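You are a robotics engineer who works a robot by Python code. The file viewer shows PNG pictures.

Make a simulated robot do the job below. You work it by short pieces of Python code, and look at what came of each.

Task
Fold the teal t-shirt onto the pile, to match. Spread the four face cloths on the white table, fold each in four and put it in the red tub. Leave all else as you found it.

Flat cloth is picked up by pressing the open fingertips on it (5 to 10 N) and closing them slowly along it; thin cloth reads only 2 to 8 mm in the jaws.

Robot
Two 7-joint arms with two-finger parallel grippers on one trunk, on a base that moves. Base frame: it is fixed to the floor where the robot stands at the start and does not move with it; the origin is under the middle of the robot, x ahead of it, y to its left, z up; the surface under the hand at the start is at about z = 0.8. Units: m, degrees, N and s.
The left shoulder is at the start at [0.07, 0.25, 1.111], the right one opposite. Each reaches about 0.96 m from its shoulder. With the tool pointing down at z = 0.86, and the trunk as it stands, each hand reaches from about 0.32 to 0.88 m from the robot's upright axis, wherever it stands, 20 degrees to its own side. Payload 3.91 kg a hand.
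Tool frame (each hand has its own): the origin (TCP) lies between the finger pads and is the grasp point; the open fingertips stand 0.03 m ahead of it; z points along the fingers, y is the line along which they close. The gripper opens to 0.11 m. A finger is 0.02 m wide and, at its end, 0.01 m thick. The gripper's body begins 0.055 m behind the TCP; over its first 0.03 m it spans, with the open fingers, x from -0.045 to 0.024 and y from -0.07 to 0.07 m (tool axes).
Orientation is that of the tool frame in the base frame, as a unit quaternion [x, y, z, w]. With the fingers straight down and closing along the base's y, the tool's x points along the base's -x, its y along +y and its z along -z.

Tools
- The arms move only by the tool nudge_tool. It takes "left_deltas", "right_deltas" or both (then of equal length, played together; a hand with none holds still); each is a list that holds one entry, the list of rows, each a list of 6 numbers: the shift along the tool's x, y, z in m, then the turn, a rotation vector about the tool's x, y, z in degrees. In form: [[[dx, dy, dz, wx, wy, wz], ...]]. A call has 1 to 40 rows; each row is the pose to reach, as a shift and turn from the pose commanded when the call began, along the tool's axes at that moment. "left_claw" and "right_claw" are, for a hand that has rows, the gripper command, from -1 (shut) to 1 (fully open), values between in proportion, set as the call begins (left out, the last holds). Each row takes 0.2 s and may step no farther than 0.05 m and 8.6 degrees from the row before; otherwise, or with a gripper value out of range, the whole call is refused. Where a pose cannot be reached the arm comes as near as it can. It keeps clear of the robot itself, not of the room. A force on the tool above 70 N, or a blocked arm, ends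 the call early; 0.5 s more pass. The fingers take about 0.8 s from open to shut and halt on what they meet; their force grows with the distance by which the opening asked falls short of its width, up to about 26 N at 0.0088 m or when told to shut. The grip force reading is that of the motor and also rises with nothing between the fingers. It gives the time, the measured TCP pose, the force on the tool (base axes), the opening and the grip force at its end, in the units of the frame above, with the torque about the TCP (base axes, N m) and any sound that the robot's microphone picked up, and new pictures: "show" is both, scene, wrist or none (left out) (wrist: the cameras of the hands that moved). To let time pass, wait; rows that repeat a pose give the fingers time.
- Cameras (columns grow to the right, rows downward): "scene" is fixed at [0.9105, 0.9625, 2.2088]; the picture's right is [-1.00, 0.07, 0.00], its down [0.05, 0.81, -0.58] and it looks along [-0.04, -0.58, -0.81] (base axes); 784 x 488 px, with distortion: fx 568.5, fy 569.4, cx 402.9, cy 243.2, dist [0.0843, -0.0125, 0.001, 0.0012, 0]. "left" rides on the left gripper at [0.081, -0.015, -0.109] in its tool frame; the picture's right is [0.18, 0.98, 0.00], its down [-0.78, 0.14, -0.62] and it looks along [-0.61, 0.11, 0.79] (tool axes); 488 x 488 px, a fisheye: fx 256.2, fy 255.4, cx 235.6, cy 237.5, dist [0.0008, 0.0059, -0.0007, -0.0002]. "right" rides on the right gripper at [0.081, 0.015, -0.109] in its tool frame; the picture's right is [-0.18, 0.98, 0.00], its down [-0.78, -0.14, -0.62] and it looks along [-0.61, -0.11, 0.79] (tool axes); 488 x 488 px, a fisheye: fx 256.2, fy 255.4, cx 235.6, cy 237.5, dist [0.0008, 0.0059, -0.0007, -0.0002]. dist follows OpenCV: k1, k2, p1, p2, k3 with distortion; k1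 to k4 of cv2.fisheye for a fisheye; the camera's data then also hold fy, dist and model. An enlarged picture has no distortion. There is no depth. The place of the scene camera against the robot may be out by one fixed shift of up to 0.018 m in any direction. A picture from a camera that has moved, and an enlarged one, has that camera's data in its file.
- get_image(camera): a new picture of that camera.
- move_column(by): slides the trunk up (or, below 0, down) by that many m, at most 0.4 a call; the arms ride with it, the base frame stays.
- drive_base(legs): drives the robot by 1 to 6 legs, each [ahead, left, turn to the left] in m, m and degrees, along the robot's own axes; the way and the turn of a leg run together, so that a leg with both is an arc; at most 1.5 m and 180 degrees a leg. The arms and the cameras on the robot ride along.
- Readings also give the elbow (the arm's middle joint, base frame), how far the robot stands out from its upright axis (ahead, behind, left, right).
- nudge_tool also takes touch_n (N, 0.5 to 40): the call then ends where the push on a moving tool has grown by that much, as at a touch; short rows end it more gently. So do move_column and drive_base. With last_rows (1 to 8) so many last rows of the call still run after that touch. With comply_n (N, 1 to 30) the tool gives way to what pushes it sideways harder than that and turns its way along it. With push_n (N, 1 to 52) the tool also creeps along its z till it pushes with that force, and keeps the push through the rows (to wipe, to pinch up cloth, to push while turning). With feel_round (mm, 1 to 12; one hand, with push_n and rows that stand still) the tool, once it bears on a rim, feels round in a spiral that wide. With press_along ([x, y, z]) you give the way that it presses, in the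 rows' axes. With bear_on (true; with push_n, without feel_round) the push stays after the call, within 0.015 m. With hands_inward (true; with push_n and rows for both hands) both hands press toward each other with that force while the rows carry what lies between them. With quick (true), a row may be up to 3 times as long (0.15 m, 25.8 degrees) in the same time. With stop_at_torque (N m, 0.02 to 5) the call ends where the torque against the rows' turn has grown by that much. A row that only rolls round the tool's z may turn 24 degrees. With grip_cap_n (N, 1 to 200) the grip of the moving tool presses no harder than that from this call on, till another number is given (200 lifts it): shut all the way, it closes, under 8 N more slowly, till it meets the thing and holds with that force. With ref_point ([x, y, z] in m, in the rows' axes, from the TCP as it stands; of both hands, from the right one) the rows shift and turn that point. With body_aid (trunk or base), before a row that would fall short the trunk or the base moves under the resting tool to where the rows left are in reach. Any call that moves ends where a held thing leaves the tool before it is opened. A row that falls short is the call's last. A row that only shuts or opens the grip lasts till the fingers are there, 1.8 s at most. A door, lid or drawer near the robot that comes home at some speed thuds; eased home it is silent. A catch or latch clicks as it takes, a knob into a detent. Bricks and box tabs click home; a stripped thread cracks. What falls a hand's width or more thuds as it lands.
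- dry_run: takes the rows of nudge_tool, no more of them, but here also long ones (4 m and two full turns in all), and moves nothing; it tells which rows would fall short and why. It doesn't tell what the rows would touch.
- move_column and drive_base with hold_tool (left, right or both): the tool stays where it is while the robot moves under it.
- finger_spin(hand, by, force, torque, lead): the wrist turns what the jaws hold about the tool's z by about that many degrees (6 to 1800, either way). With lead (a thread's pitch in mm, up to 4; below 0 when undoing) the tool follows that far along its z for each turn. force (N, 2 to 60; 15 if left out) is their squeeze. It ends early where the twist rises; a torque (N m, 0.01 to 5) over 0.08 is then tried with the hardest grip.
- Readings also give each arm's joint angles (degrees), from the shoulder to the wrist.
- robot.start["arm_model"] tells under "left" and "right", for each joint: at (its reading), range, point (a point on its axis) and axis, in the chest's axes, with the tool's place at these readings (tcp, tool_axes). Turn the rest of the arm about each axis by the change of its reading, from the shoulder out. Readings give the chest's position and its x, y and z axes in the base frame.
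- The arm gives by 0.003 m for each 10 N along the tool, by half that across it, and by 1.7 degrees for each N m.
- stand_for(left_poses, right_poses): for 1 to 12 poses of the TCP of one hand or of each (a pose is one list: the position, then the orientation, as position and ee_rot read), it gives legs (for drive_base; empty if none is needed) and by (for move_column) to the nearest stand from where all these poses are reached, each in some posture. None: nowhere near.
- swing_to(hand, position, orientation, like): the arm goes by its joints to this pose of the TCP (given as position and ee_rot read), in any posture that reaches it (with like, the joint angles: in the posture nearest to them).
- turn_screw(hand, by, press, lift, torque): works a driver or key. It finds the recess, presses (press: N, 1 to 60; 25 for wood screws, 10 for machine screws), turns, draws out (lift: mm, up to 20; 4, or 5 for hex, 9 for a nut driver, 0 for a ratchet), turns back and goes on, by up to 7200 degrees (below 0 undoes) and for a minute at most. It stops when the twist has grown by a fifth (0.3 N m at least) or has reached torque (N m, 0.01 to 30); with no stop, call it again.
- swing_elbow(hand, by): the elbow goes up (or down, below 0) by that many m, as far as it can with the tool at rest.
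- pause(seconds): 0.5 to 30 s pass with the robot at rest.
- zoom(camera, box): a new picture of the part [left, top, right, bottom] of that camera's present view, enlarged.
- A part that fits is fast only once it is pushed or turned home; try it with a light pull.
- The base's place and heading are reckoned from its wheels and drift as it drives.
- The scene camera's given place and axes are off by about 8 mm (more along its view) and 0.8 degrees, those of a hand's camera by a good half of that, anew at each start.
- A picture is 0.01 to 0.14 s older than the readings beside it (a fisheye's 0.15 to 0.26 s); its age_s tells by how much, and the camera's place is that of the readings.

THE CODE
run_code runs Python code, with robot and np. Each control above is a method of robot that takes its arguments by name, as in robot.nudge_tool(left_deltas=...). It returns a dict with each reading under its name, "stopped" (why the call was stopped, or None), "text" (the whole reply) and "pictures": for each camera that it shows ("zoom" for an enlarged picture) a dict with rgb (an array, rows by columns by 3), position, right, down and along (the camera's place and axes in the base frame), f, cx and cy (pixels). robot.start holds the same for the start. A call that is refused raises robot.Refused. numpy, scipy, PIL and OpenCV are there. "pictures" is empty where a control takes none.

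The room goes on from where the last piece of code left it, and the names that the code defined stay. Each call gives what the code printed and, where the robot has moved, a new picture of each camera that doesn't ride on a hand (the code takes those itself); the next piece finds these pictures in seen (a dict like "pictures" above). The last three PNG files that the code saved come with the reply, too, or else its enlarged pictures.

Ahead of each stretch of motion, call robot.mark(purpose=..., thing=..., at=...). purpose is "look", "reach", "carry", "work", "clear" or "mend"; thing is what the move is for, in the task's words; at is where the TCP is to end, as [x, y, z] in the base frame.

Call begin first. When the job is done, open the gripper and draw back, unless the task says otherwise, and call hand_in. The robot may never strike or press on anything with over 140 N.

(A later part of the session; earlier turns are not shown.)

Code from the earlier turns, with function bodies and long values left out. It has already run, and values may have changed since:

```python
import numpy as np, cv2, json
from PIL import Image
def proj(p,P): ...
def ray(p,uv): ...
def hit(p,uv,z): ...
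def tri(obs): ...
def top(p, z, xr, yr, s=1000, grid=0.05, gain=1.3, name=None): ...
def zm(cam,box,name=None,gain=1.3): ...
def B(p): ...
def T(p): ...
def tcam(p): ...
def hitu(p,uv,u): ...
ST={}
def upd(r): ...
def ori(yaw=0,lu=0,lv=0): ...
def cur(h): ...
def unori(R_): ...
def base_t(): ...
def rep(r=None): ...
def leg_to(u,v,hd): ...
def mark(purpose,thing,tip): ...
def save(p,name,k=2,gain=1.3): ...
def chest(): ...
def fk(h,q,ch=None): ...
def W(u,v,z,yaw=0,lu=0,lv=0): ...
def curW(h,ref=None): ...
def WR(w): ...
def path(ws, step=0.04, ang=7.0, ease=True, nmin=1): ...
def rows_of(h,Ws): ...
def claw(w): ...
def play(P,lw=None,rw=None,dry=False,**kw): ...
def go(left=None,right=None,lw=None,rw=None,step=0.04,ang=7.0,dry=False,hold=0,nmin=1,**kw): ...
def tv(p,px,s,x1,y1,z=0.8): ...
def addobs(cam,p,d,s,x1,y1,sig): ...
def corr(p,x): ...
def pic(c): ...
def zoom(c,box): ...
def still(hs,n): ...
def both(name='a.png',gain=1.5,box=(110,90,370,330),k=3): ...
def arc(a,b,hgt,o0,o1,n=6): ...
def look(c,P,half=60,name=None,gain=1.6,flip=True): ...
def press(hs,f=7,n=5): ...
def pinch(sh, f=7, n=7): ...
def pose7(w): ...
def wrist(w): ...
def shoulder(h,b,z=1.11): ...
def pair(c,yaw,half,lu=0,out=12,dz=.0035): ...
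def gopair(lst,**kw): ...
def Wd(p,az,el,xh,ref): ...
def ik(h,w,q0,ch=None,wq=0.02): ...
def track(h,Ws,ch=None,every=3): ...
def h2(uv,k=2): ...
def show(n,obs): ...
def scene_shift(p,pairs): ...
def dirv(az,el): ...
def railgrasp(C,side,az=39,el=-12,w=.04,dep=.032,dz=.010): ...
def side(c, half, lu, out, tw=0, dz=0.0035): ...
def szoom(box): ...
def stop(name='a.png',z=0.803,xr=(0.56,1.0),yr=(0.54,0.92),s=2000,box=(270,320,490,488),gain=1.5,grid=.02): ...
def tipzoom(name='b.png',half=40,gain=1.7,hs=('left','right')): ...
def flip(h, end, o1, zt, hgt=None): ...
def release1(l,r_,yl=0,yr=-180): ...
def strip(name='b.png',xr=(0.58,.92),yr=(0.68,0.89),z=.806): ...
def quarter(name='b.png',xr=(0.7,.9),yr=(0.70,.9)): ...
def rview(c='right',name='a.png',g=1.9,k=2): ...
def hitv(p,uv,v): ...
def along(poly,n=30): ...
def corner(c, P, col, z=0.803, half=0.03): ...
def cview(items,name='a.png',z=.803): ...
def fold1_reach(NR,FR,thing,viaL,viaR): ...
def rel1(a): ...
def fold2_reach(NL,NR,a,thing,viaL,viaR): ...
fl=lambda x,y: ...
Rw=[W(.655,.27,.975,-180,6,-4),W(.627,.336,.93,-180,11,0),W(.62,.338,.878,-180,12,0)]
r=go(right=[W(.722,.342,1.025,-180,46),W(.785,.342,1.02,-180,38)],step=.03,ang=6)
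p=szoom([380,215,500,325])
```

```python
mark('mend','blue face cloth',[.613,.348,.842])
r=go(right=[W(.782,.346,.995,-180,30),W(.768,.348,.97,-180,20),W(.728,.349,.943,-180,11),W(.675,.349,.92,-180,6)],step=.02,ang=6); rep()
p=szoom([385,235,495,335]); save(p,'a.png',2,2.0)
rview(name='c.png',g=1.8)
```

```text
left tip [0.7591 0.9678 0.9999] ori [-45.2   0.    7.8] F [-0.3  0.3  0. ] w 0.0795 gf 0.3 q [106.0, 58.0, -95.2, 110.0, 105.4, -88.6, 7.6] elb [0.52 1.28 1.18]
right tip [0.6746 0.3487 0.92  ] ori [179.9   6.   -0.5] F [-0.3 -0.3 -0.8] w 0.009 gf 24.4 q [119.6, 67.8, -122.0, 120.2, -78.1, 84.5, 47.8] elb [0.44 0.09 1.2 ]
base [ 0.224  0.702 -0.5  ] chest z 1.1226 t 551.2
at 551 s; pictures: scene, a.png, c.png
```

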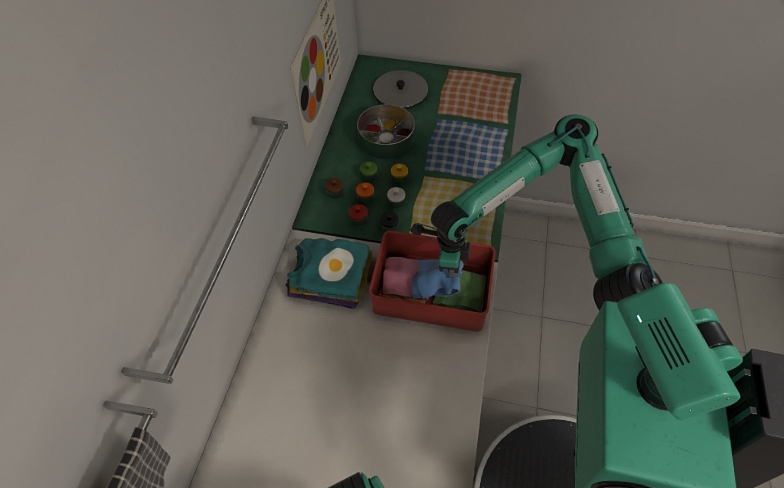

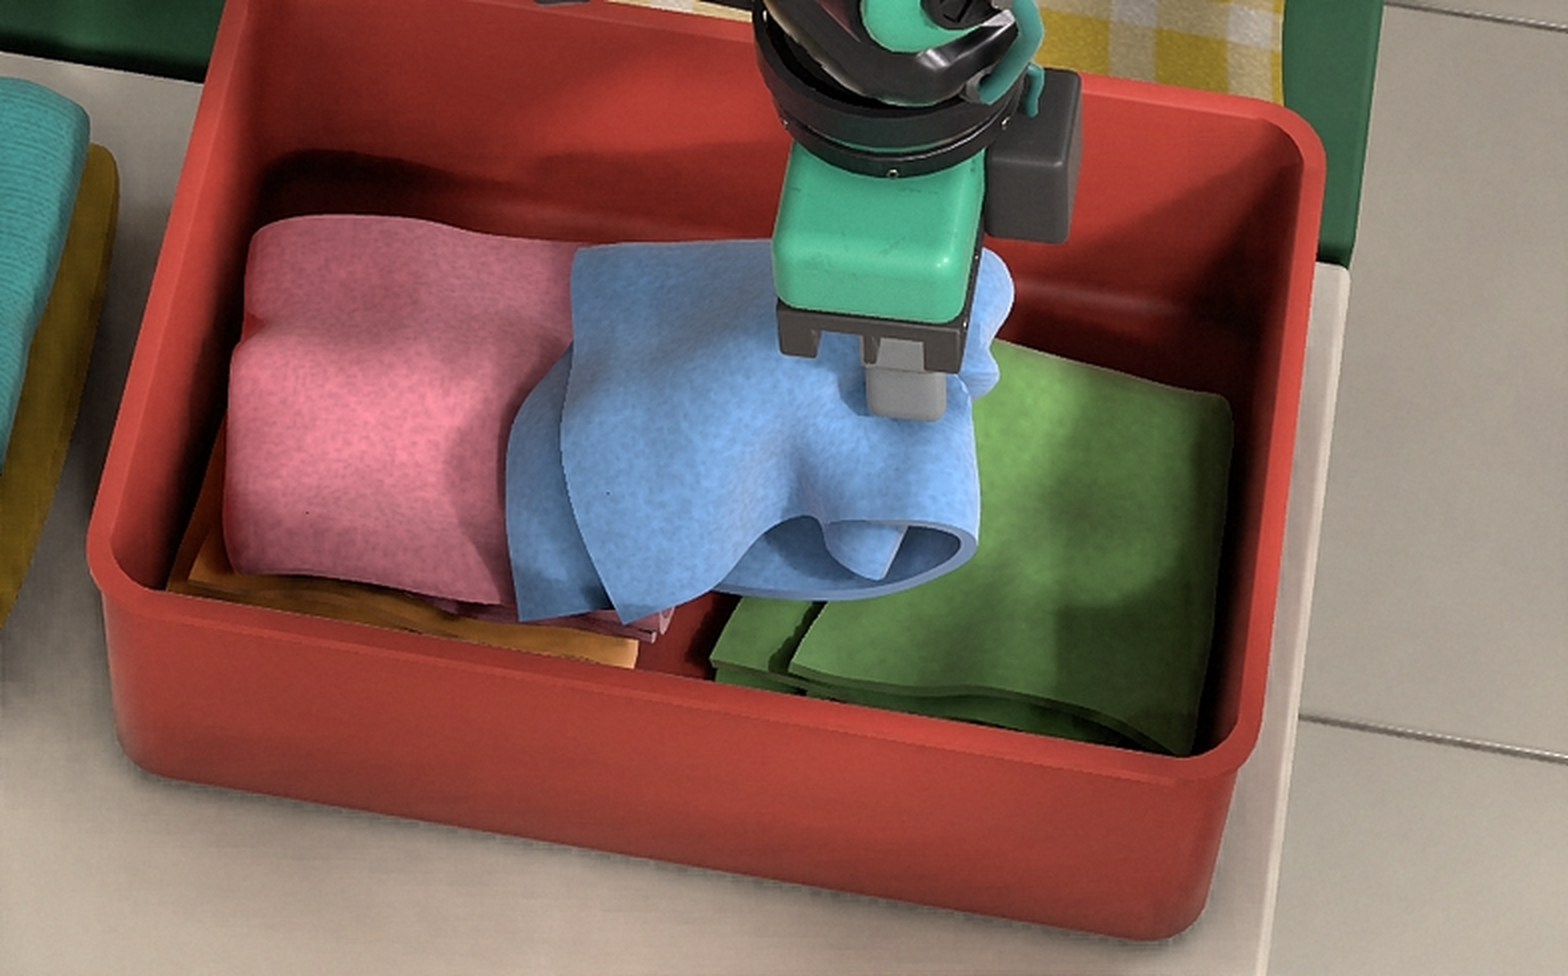

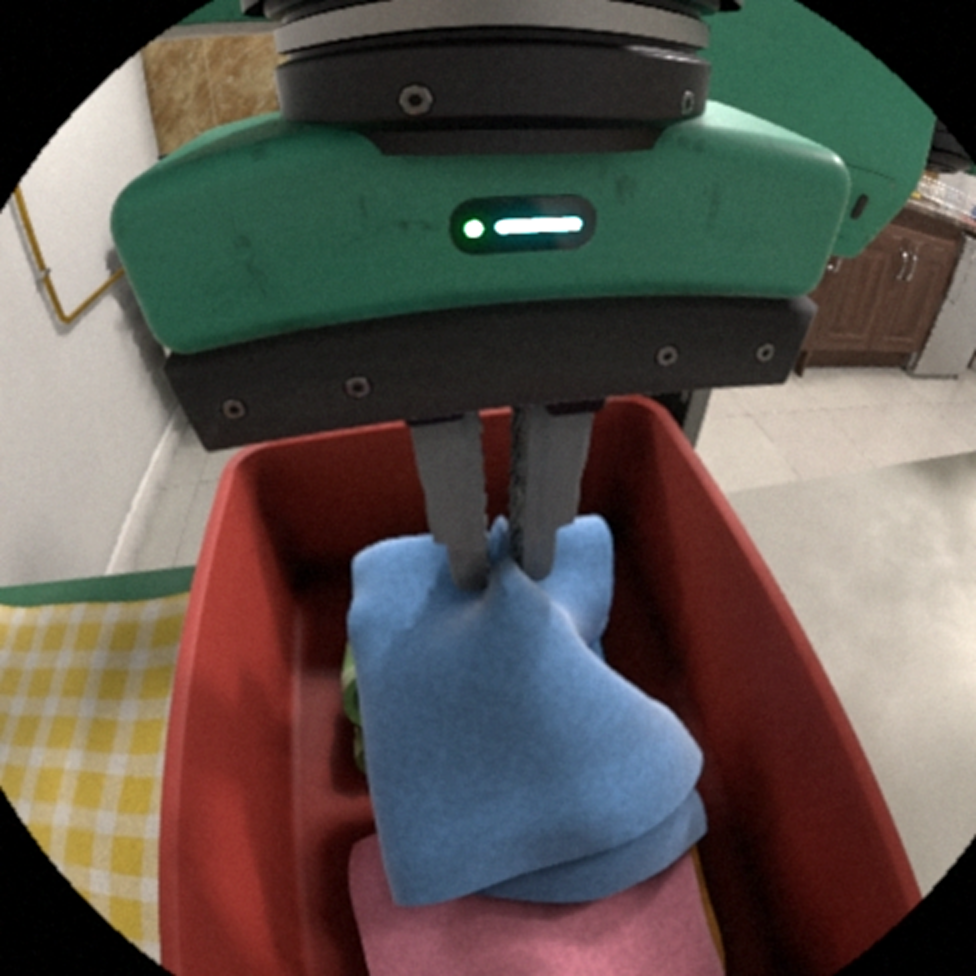

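```python
r=go(right=[W(.638,.348,.906,-180,6),W(.614,.347,.887,-180,8),W(.612,.347,.864,-180,9),W(.615,.347,.841,-180,9)],step=.016); rep()
p=szoom([385,235,495,335]); save(p,'b.png',2,2.0)
w=curW('right',-180)
mark('clear','blue face cloth',[.66,.30,.96])
r=play({'right':[w+[0,0,-.0012*(i+1),0,0,0] for i in range(4)]},rw=.05); rep()
r=go(right=[W(.618,.346,.878,-180,10),W(.645,.33,.955,-180,8)],step=.03)
p=szoom([385,235,495,335]); save(p,'a.png',2,2.0)
zr=look('right',np.array([.67,.343,.84]),100); save(zr,'c.png',2,2.0)
```

```text
left tip [0.7585 0.968  1.0002] ori [-45.2   0.    7.8] F [-0.2  0.4 -0.1] w 0.0795 gf 0.1 q [106.0, 58.0, -95.2, 110.0, 105.4, -88.6, 7.6] elb [0.52 1.28 1.18]
right tip [0.6152 0.347  0.8423] ori [-179.8    9.     0.6] F [-2.1 -0.2  3.3] w 0.0087 gf 24.3 q [109.7, 72.4, -123.3, 127.4, -87.4, 80.7, 51.7] elb [0.42 0.07 1.16]
base [ 0.224  0.702 -0.5  ] chest z 1.1224 t 553.6
left tip [0.7585 0.9682 1.0002] ori [-45.2   0.    7.8] F [-0.2  0.3  0. ] w 0.0795 gf 0.1 q [106.0, 58.0, -95.2, 110.0, 105.4, -88.6, 7.6] elb [0.52 1.28 1.18]
right tip [0.6149 0.3467 0.8377] ori [-179.8    9.     0.6] F [-1.4 -0.2  6.4] w 0.0496 gf 0.0 q [109.1, 72.3, -123.4, 127.2, -87.8, 80.3, 51.7] elb [0.42 0.07 1.16]
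base [ 0.224  0.702 -0.5  ] chest z 1.1223 t 554.8
at 557 s; pictures: scene, b.png, a.png, c.png
```

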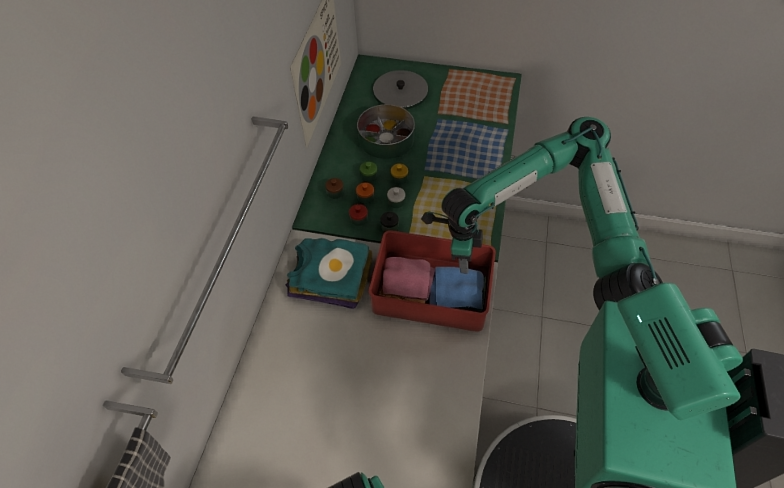

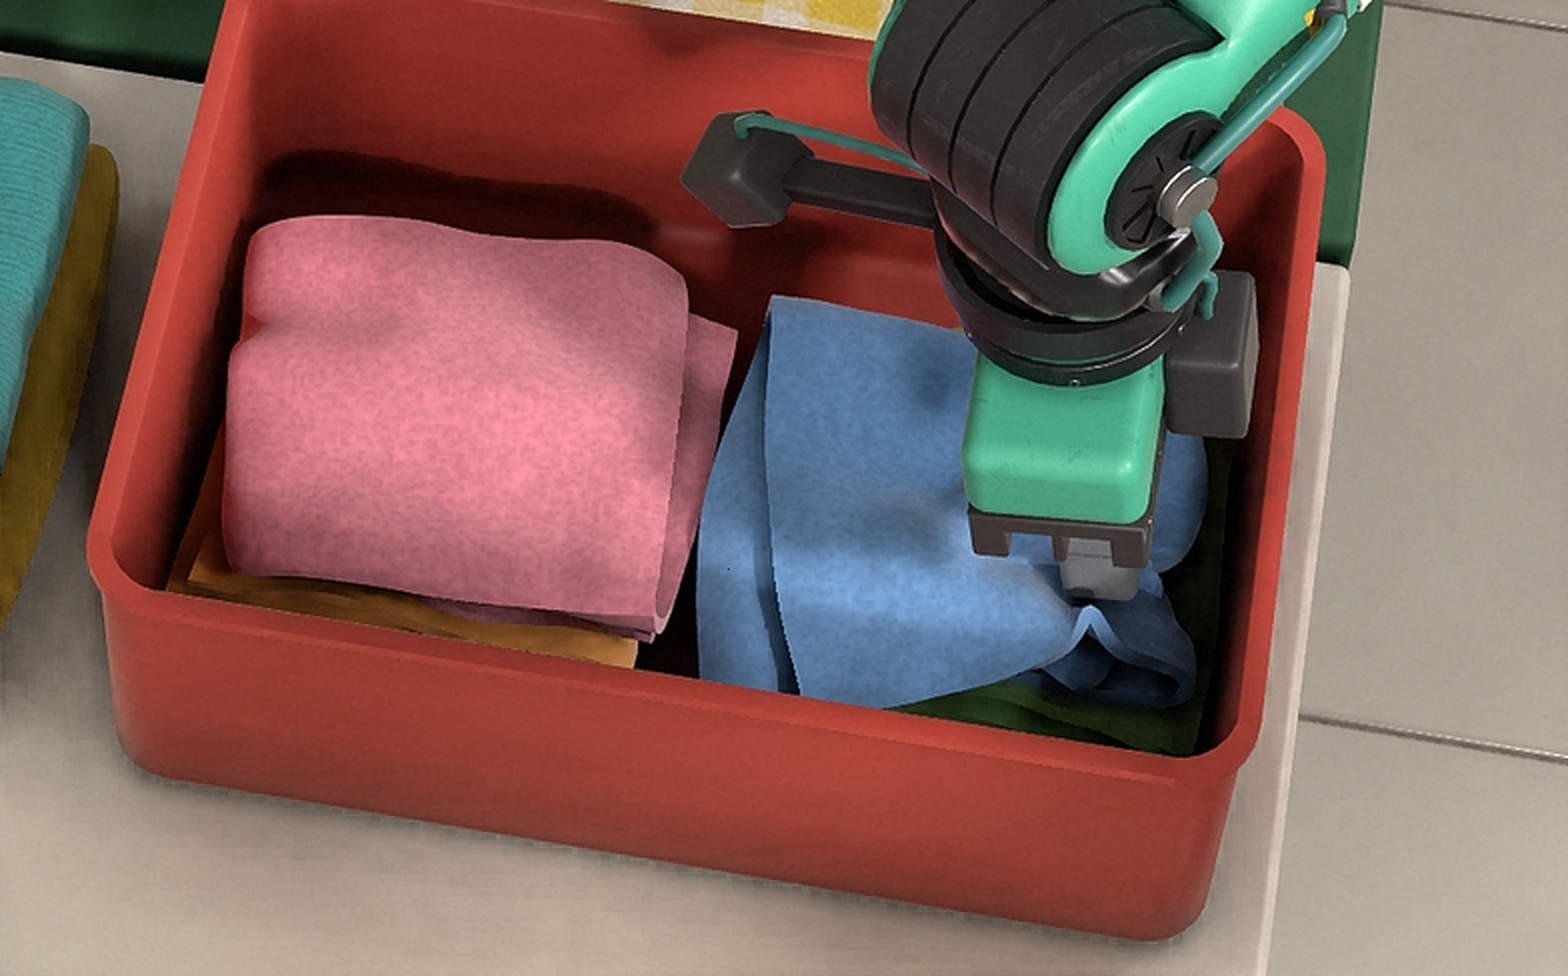

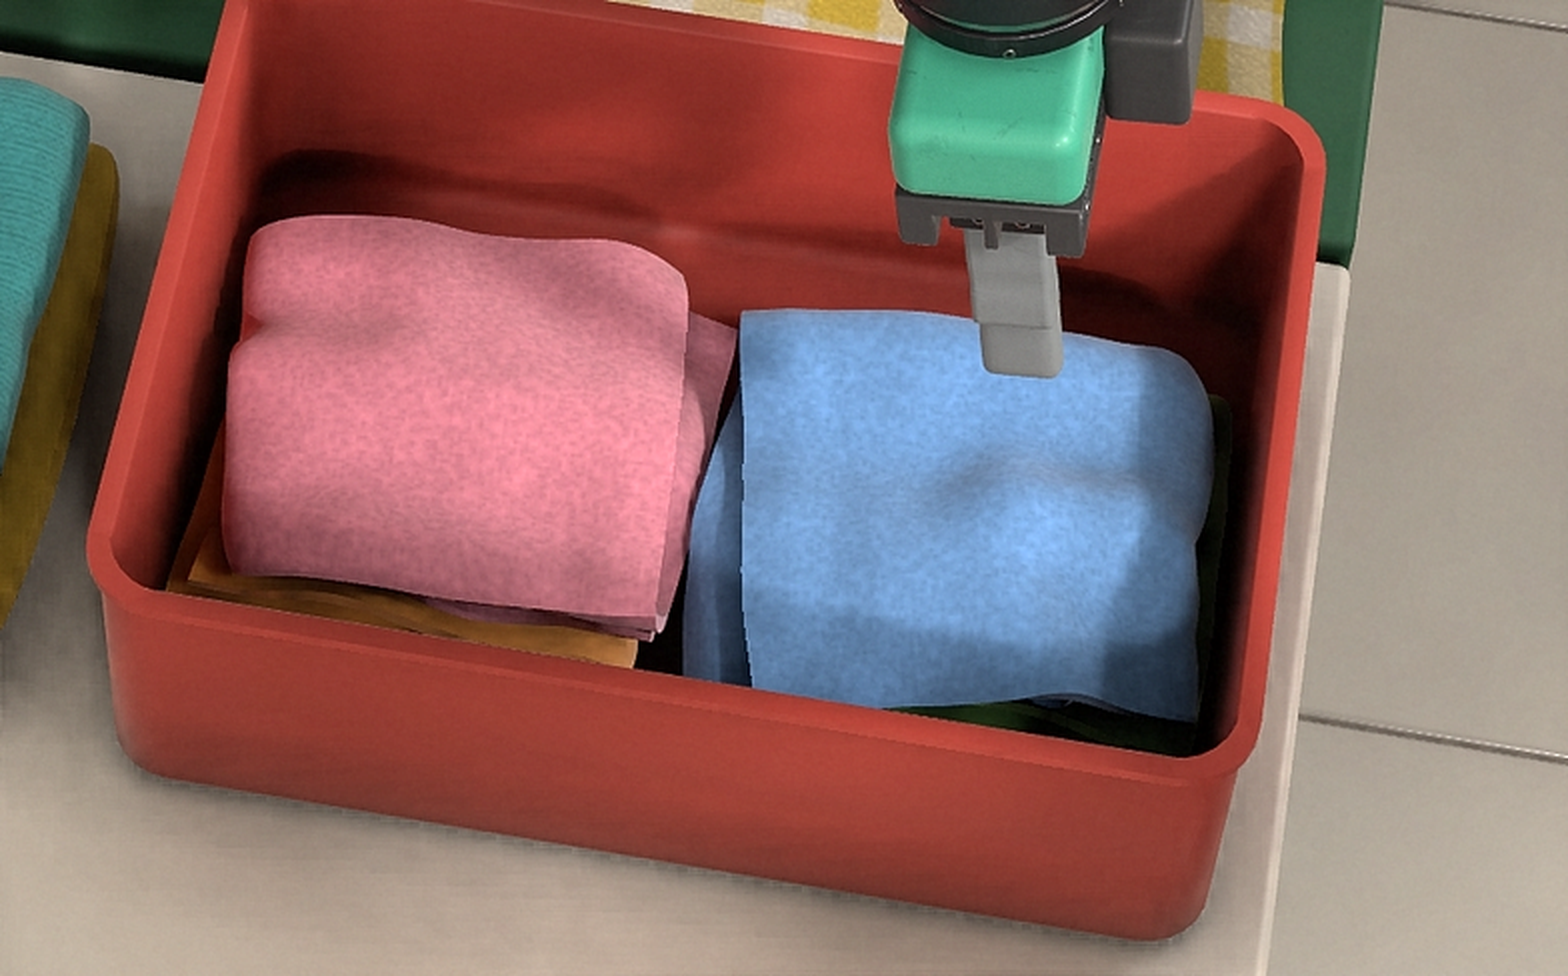

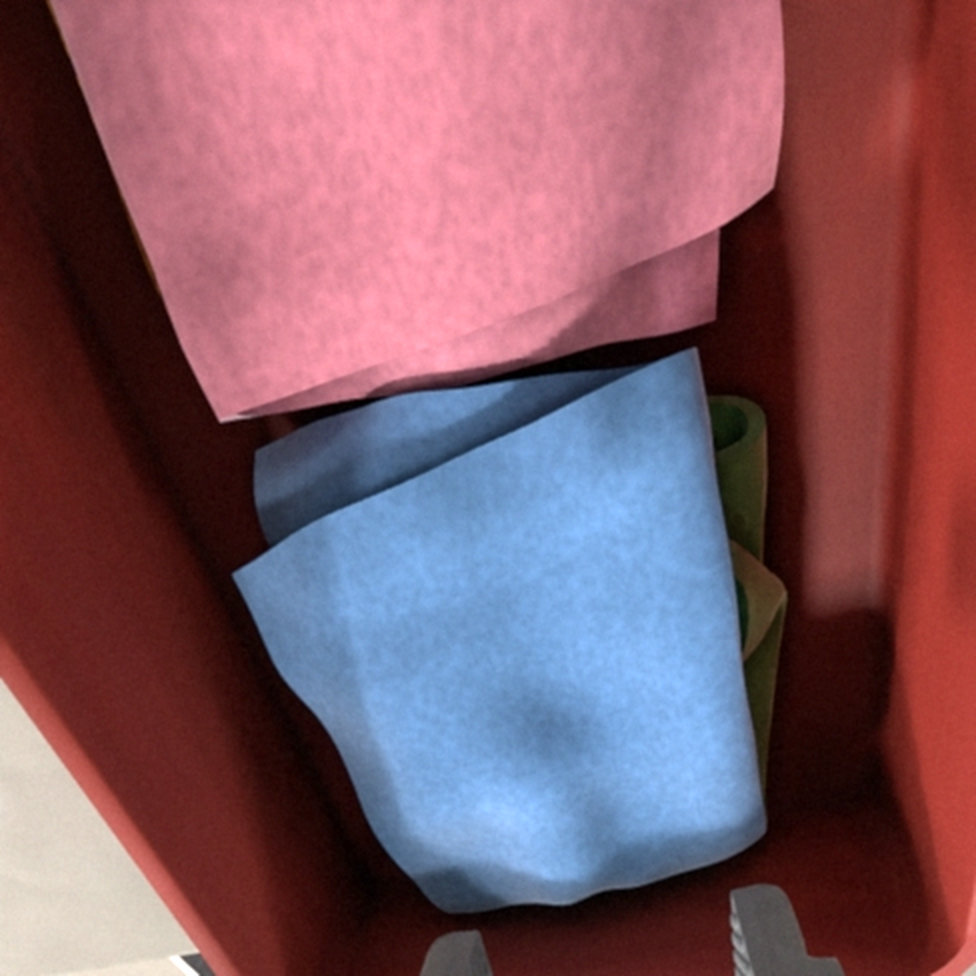

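```python
def zavg(c,P,half,g,name,gam=.7,k=2.2,n=5):
    p=pic(c); q=proj(p,np.array(P)); acc=0
    for i in range(n):
        z=zoom(c,[int(q[0]-half),int(q[1]-half),int(q[0]+half),int(q[1]+half)]); acc=acc+z['rgb'].astype(float)
    im=np.clip(255*(acc/n/255*g)**gam,0,255).astype(np.uint8); Image.fromarray(cv2.resize(im,None,fx=k,fy=k,interpolation=cv2.INTER_CUBIC)).save(name); return z
zb=zavg('right',[.665,.285,.825],45,3.5,'a.png')
top(zb,.82,(.60,.74),(.24,.34),s=7000,grid=.01,gain=4,name='b.png')
```

```text
at 557 s; pictures: a.png, b.png
```

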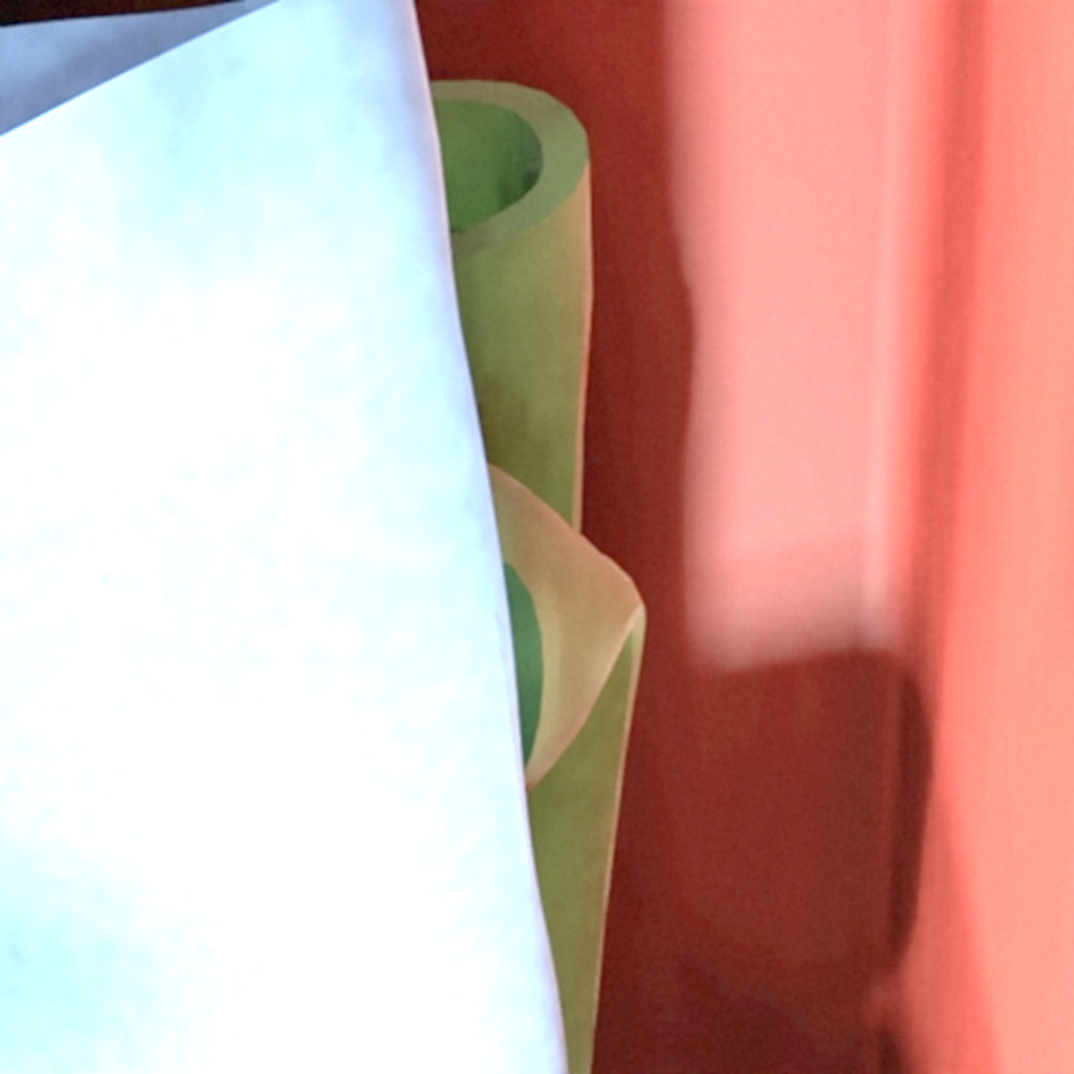

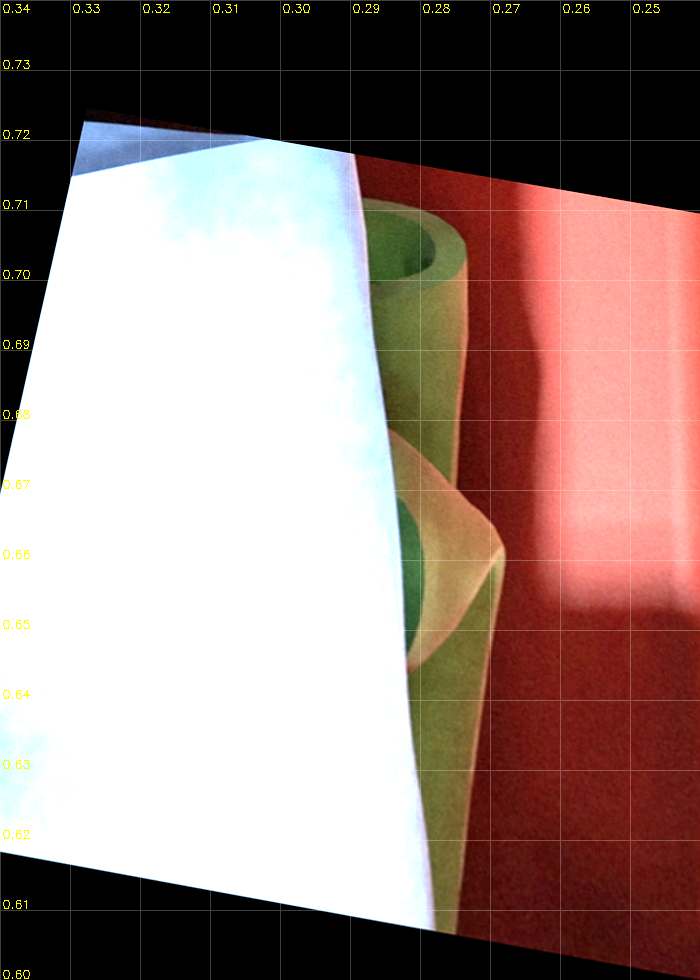

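```python
Rw=[W(.638,.30,.945,-135,9,5),W(.63,.276,.89,-90,10,9),W(.629,.274,.845,-90,10,9)]
r=go(right=Rw+[W(.63,.274,.829,-90,10,9),W(.705,.276,.827,-90,8,9)],dry=True)
if 'short' not in r['text']:
    mark('mend','green face cloth',[.705,.276,.828]); r=go(right=Rw,rw=0.0,ang=8,step=.03)
    r=go(right=[W(.631,.274,.831,-90,10,9)],step=.008,touch_n=5); rep()
    rview(name='b.png',g=2.2)
    p=szoom([425,240,495,315]); save(p,'a.png',2,2.2)
```

```text
18 rows: every row is in reach
left tip [0.7588 0.9677 1.0001] ori [-45.2   0.    7.8] F [-0.4  0.4  0.2] w 0.0795 gf 0.1 q [105.8, 58.0, -95.3, 110.1, 105.3, -88.4, 7.6] elb [0.52 1.28 1.18]
right tip [0.6316 0.2741 0.8311] ori [-90.    9.9   9.2] F [-1.2 -0.2 -0.4] w 0.0 gf 20.0 q [107.4, 74.9, -122.8, 121.6, -94.1, 87.3, -44.5] elb [0.4  0.07 1.15]
base [ 0.224  0.702 -0.5  ] chest z 1.1246 t 561.2
at 561 s; pictures: scene, b.png, a.png
```

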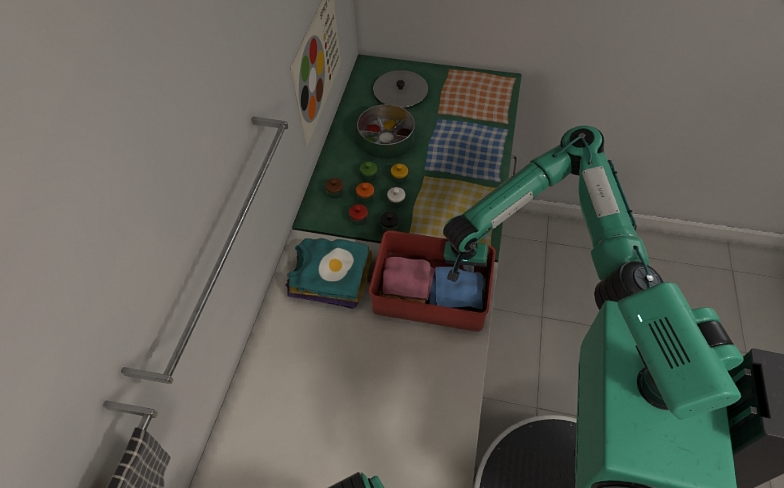

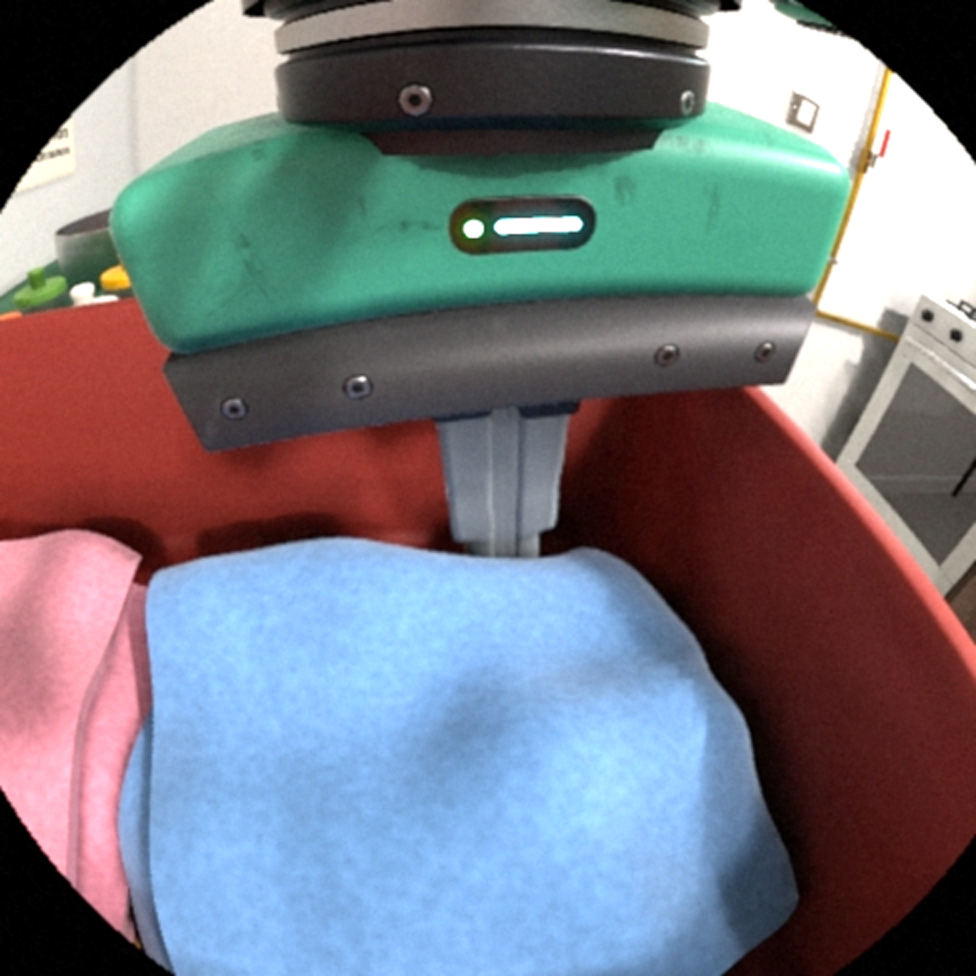

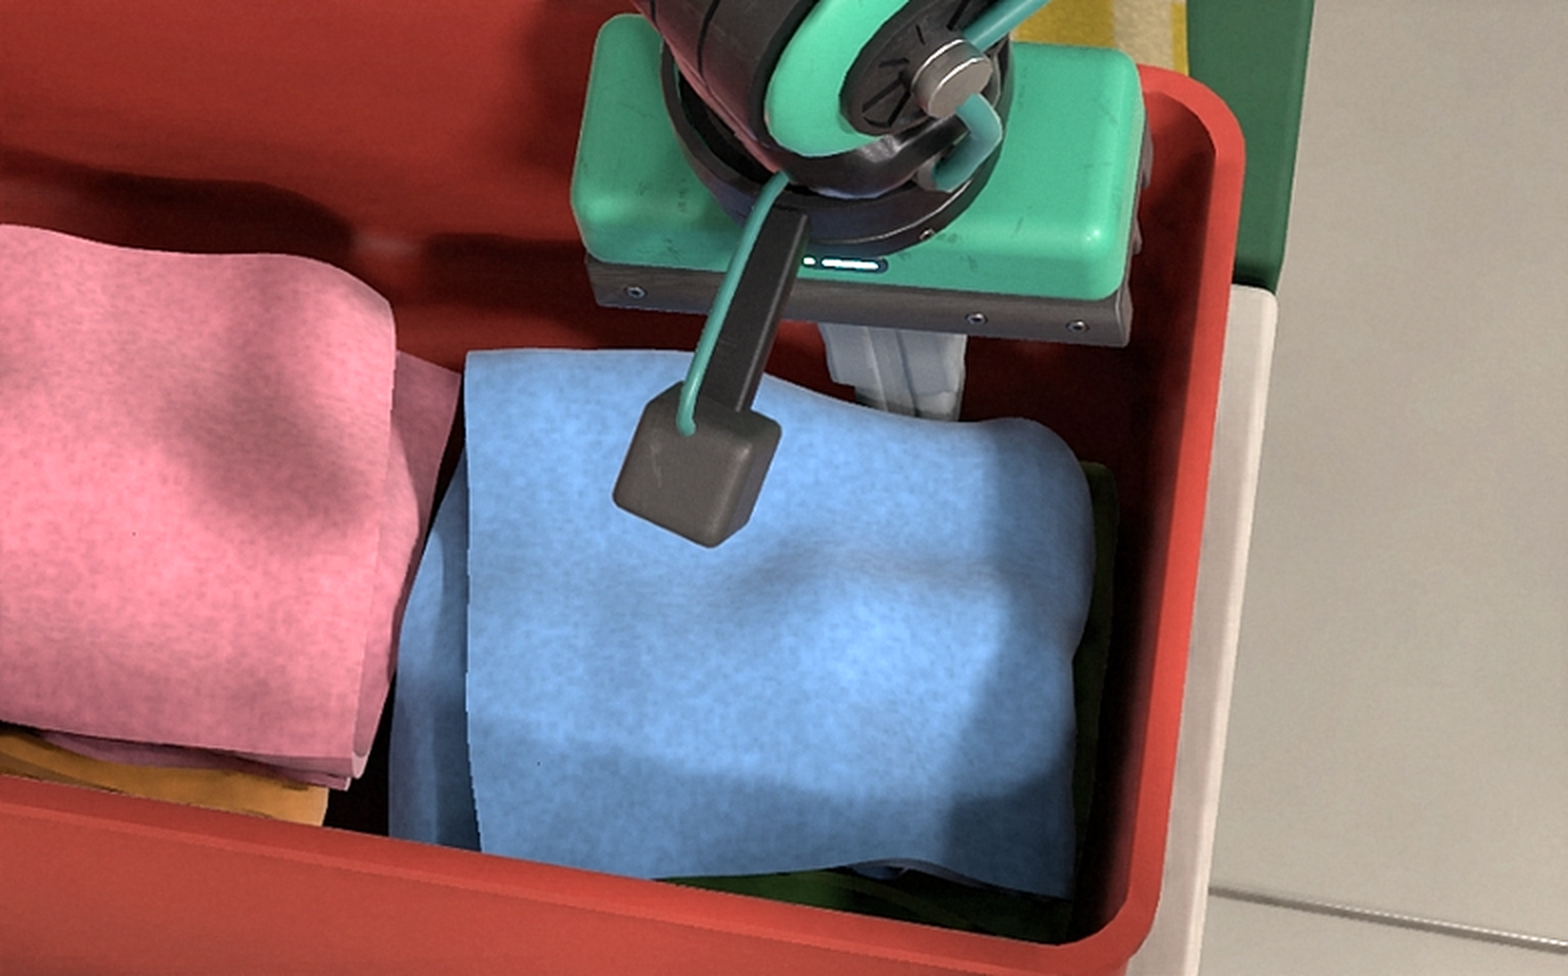

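```python
r=go(right=[W(.65,.2755,.8285,-90,10,9),W(.685,.277,.8275,-90,9,9),W(.712,.277,.826,-90,8,9)],step=.01,touch_n=8); rep()
mark('clear','green face cloth',[.64,.24,.96])
r=go(right=[W(.714,.272,.86,-90,7,7),W(.69,.255,.94,-120,4,2),W(.635,.225,.965,-175,2,-4)],rw=.08,step=.035,ang=8,dry=True)
r=go(right=[W(.714,.272,.86,-90,7,7),W(.705,.265,.925,-100,5,4)],step=.035,ang=8)
r=go(right=[W(.675,.245,.955,-135,3,0),W(.635,.225,.965,-175,2,-4)],rw=.08,step=.035,ang=8)
zb=zavg('right',[.665,.295,.83],55,3.0,'a.png')
p=szoom([385,235,495,335]); save(p,'b.png',2,2.0)
```

```text
left tip [0.7589 0.9678 1.0001] ori [-45.2   0.    7.8] F [-0.3  0.2  0.1] w 0.0795 gf 0.0 q [105.9, 58.0, -95.2, 110.1, 105.4, -88.5, 7.6] elb [0.52 1.28 1.19]
right tip [0.7121 0.2765 0.8257] ori [-90.2   8.2   9. ] F [-1.  -0.2 -0.5] w 0.0 gf 19.8 q [105.3, 65.3, -121.6, 109.1, -91.1, 83.3, -48.1] elb [0.46 0.09 1.16]
base [ 0.224  0.702 -0.5  ] chest z 1.1232 t 564.9
14 rows: every row is in reach
at 569 s; pictures: scene, a.png, b.png
```

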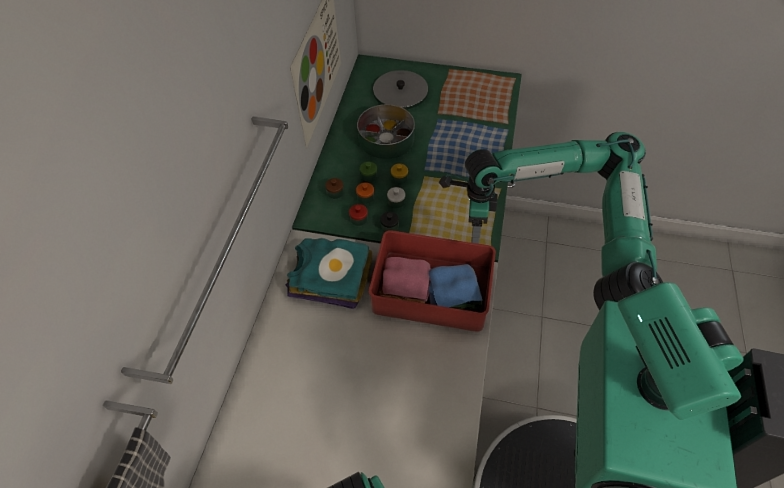

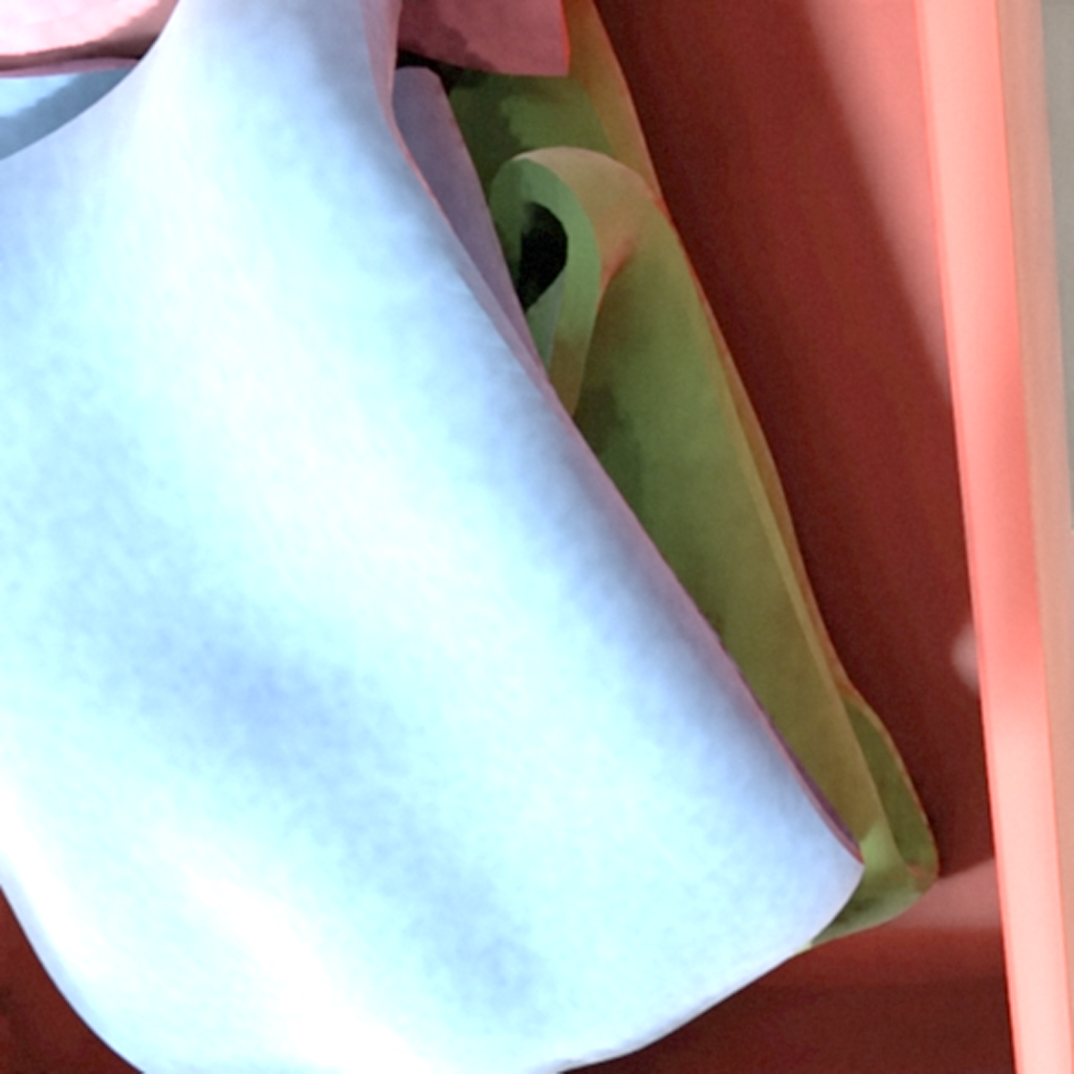

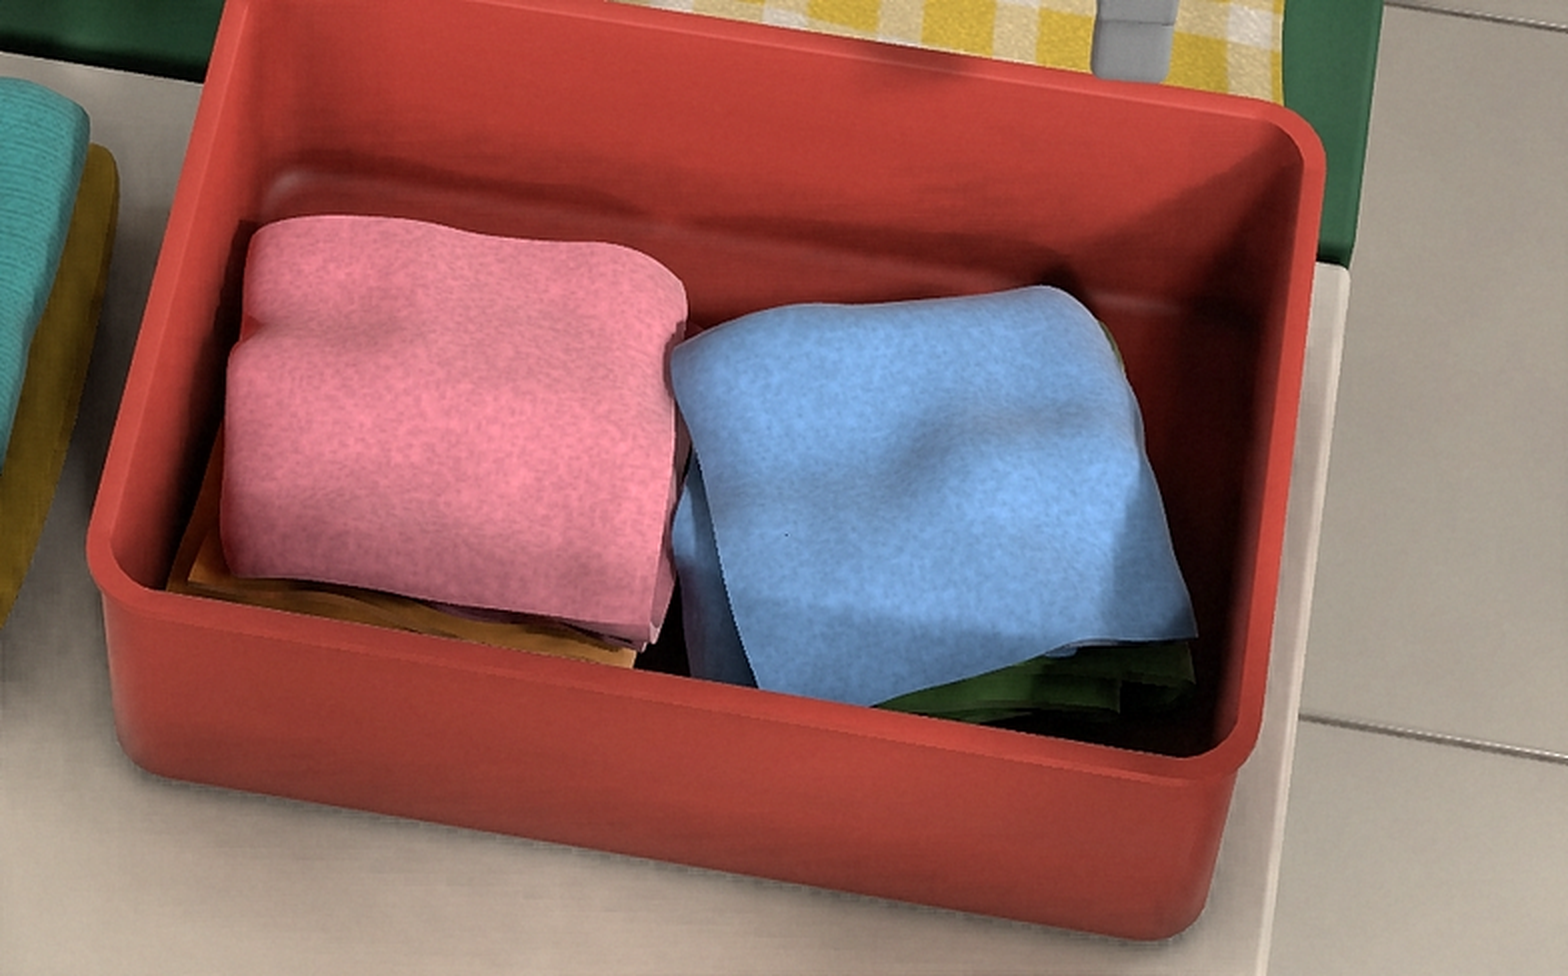

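```python
zr=look('right',np.array([.70,.335,.84]),125); save(zr,'b.png',2,2.2)
top(zb,.822,(.59,.76),(.23,.35),s=6000,grid=.01,gain=3.2,name='a.png')
for n_,b in(('ear top',(545,160)),('ear mid',(590,290)),('kink',(660,205)),('A near',(880,840)),('B near',(935,870)),('blue corner',(862,860)),('blue edge',(575,420)),('blue B end',(420,70))):
    print(n_,[hit(zb,np.array(b)/2.2,z).round(3) for z in(.815,.83,.845)])
print(zb['position'])
```

```text
ear top [array([0.72 , 0.294, 0.815]), array([0.72, 0.29, 0.83]), array([0.72 , 0.285, 0.845])]
ear mid [array([0.705, 0.292, 0.815]), array([0.706, 0.287, 0.83 ]), array([0.707, 0.283, 0.845])]
kink [array([0.714, 0.28 , 0.815]), array([0.714, 0.276, 0.83 ]), array([0.715, 0.272, 0.845])]
A near [array([0.628, 0.263, 0.815]), array([0.633, 0.26 , 0.83 ]), array([0.638, 0.257, 0.845])]
B near [array([0.622, 0.254, 0.815]), array([0.628, 0.252, 0.83 ]), array([0.633, 0.25 , 0.845])]
blue corner [array([0.625, 0.266, 0.815]), array([0.63 , 0.263, 0.83 ]), array([0.635, 0.26 , 0.845])]
blue edge [array([0.69 , 0.298, 0.815]), array([0.692, 0.293, 0.83 ]), array([0.694, 0.289, 0.845])]
blue B end [array([0.73 , 0.308, 0.815]), array([0.73 , 0.303, 0.83 ]), array([0.73 , 0.298, 0.845])]
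[0.72589341 0.20907661 1.10074187]
at 569 s; pictures: b.png, a.png
```

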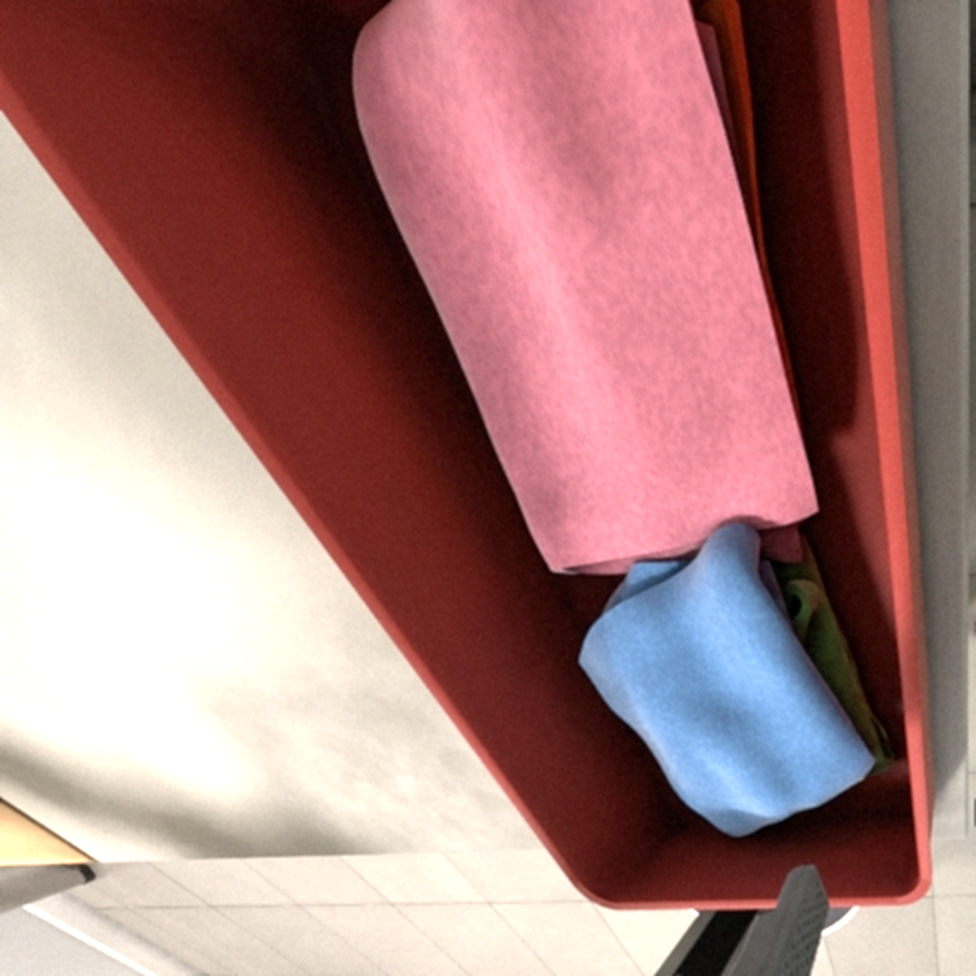

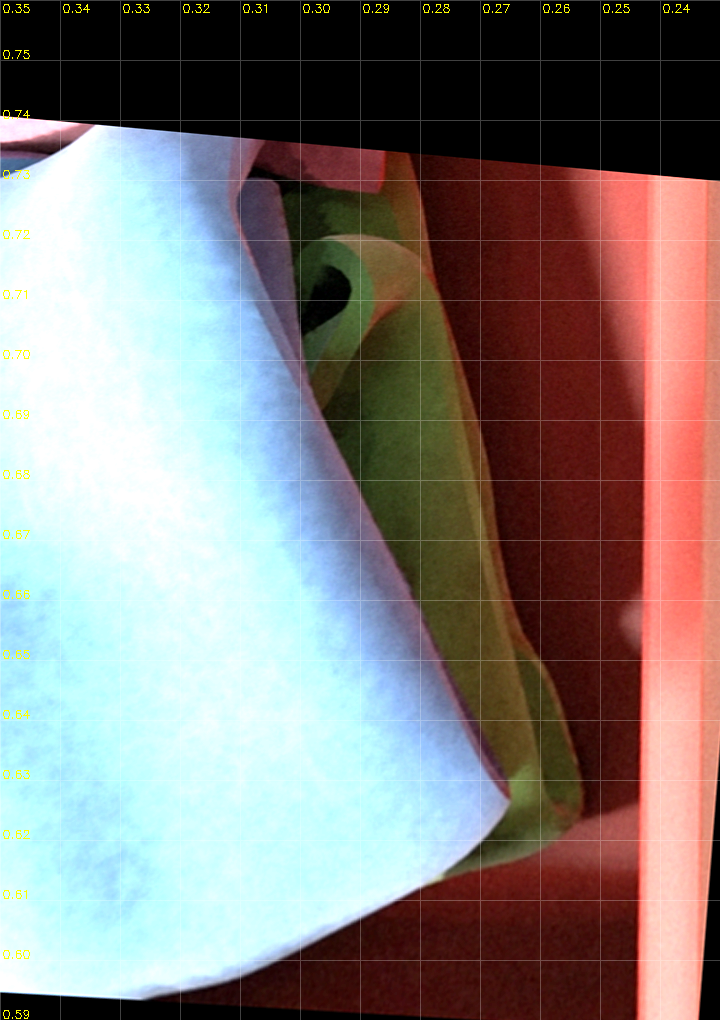

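```python
p=szoom([385,235,495,335])
for n_,b in(('near-left',(1197,637)),('mid',(1140,440)),('near-right',(1075,297)),('far-right',(672,350)),('far-left',(760,690))): print(n_,hit(p,np.array(b)/2,.85).round(3))
ya=16; t=np.array([np.cos(np.radians(ya)),np.sin(np.radians(ya))])
g=np.array([.626,.331])
Rw=[W(.635,.30,.96,-168,*(8*t)),W(*(g+.002*t),.88,ya-180,*(12*t))]
r=go(right=Rw+[W(*g,.84,ya-180,*(12*t))],dry=True)
if 'short' not in r['text']:
    mark('mend','blue face cloth',[*g,.84]); r=go(right=Rw,rw=.044,step=.035); rep()
    z=look('right',np.array([.64,.338,.85]),100); top(z,.85,(.56,.76),(.23,.43),s=4500,grid=.02,gain=1.9,name='a.png')
```

```text
near-left [0.583 0.376 0.85 ]
mid [0.606 0.316 0.85 ]
near-right [0.63  0.272 0.85 ]
far-right [0.741 0.312 0.85 ]
far-left [0.699 0.416 0.85 ]
7 rows: every row is in reach
left tip [0.7587 0.9678 1.0002] ori [-45.2   0.    7.8] F [-0.2  0.3  0. ] w 0.0795 gf 0.1 q [105.9, 58.0, -95.2, 110.1, 105.4, -88.5, 7.6] elb [0.52 1.28 1.18]
right tip [0.628  0.3317 0.8793] ori [-164.    11.5    3.5] F [-0.8 -0.3 -0.6] w 0.0442 gf 0.1 q [111.0, 71.5, -118.7, 124.3, -83.0, 89.0, 33.9] elb [0.42 0.08 1.17]
base [ 0.224  0.702 -0.5  ] chest z 1.123 t 570.2
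at 570 s; pictures: scene, a.png
```

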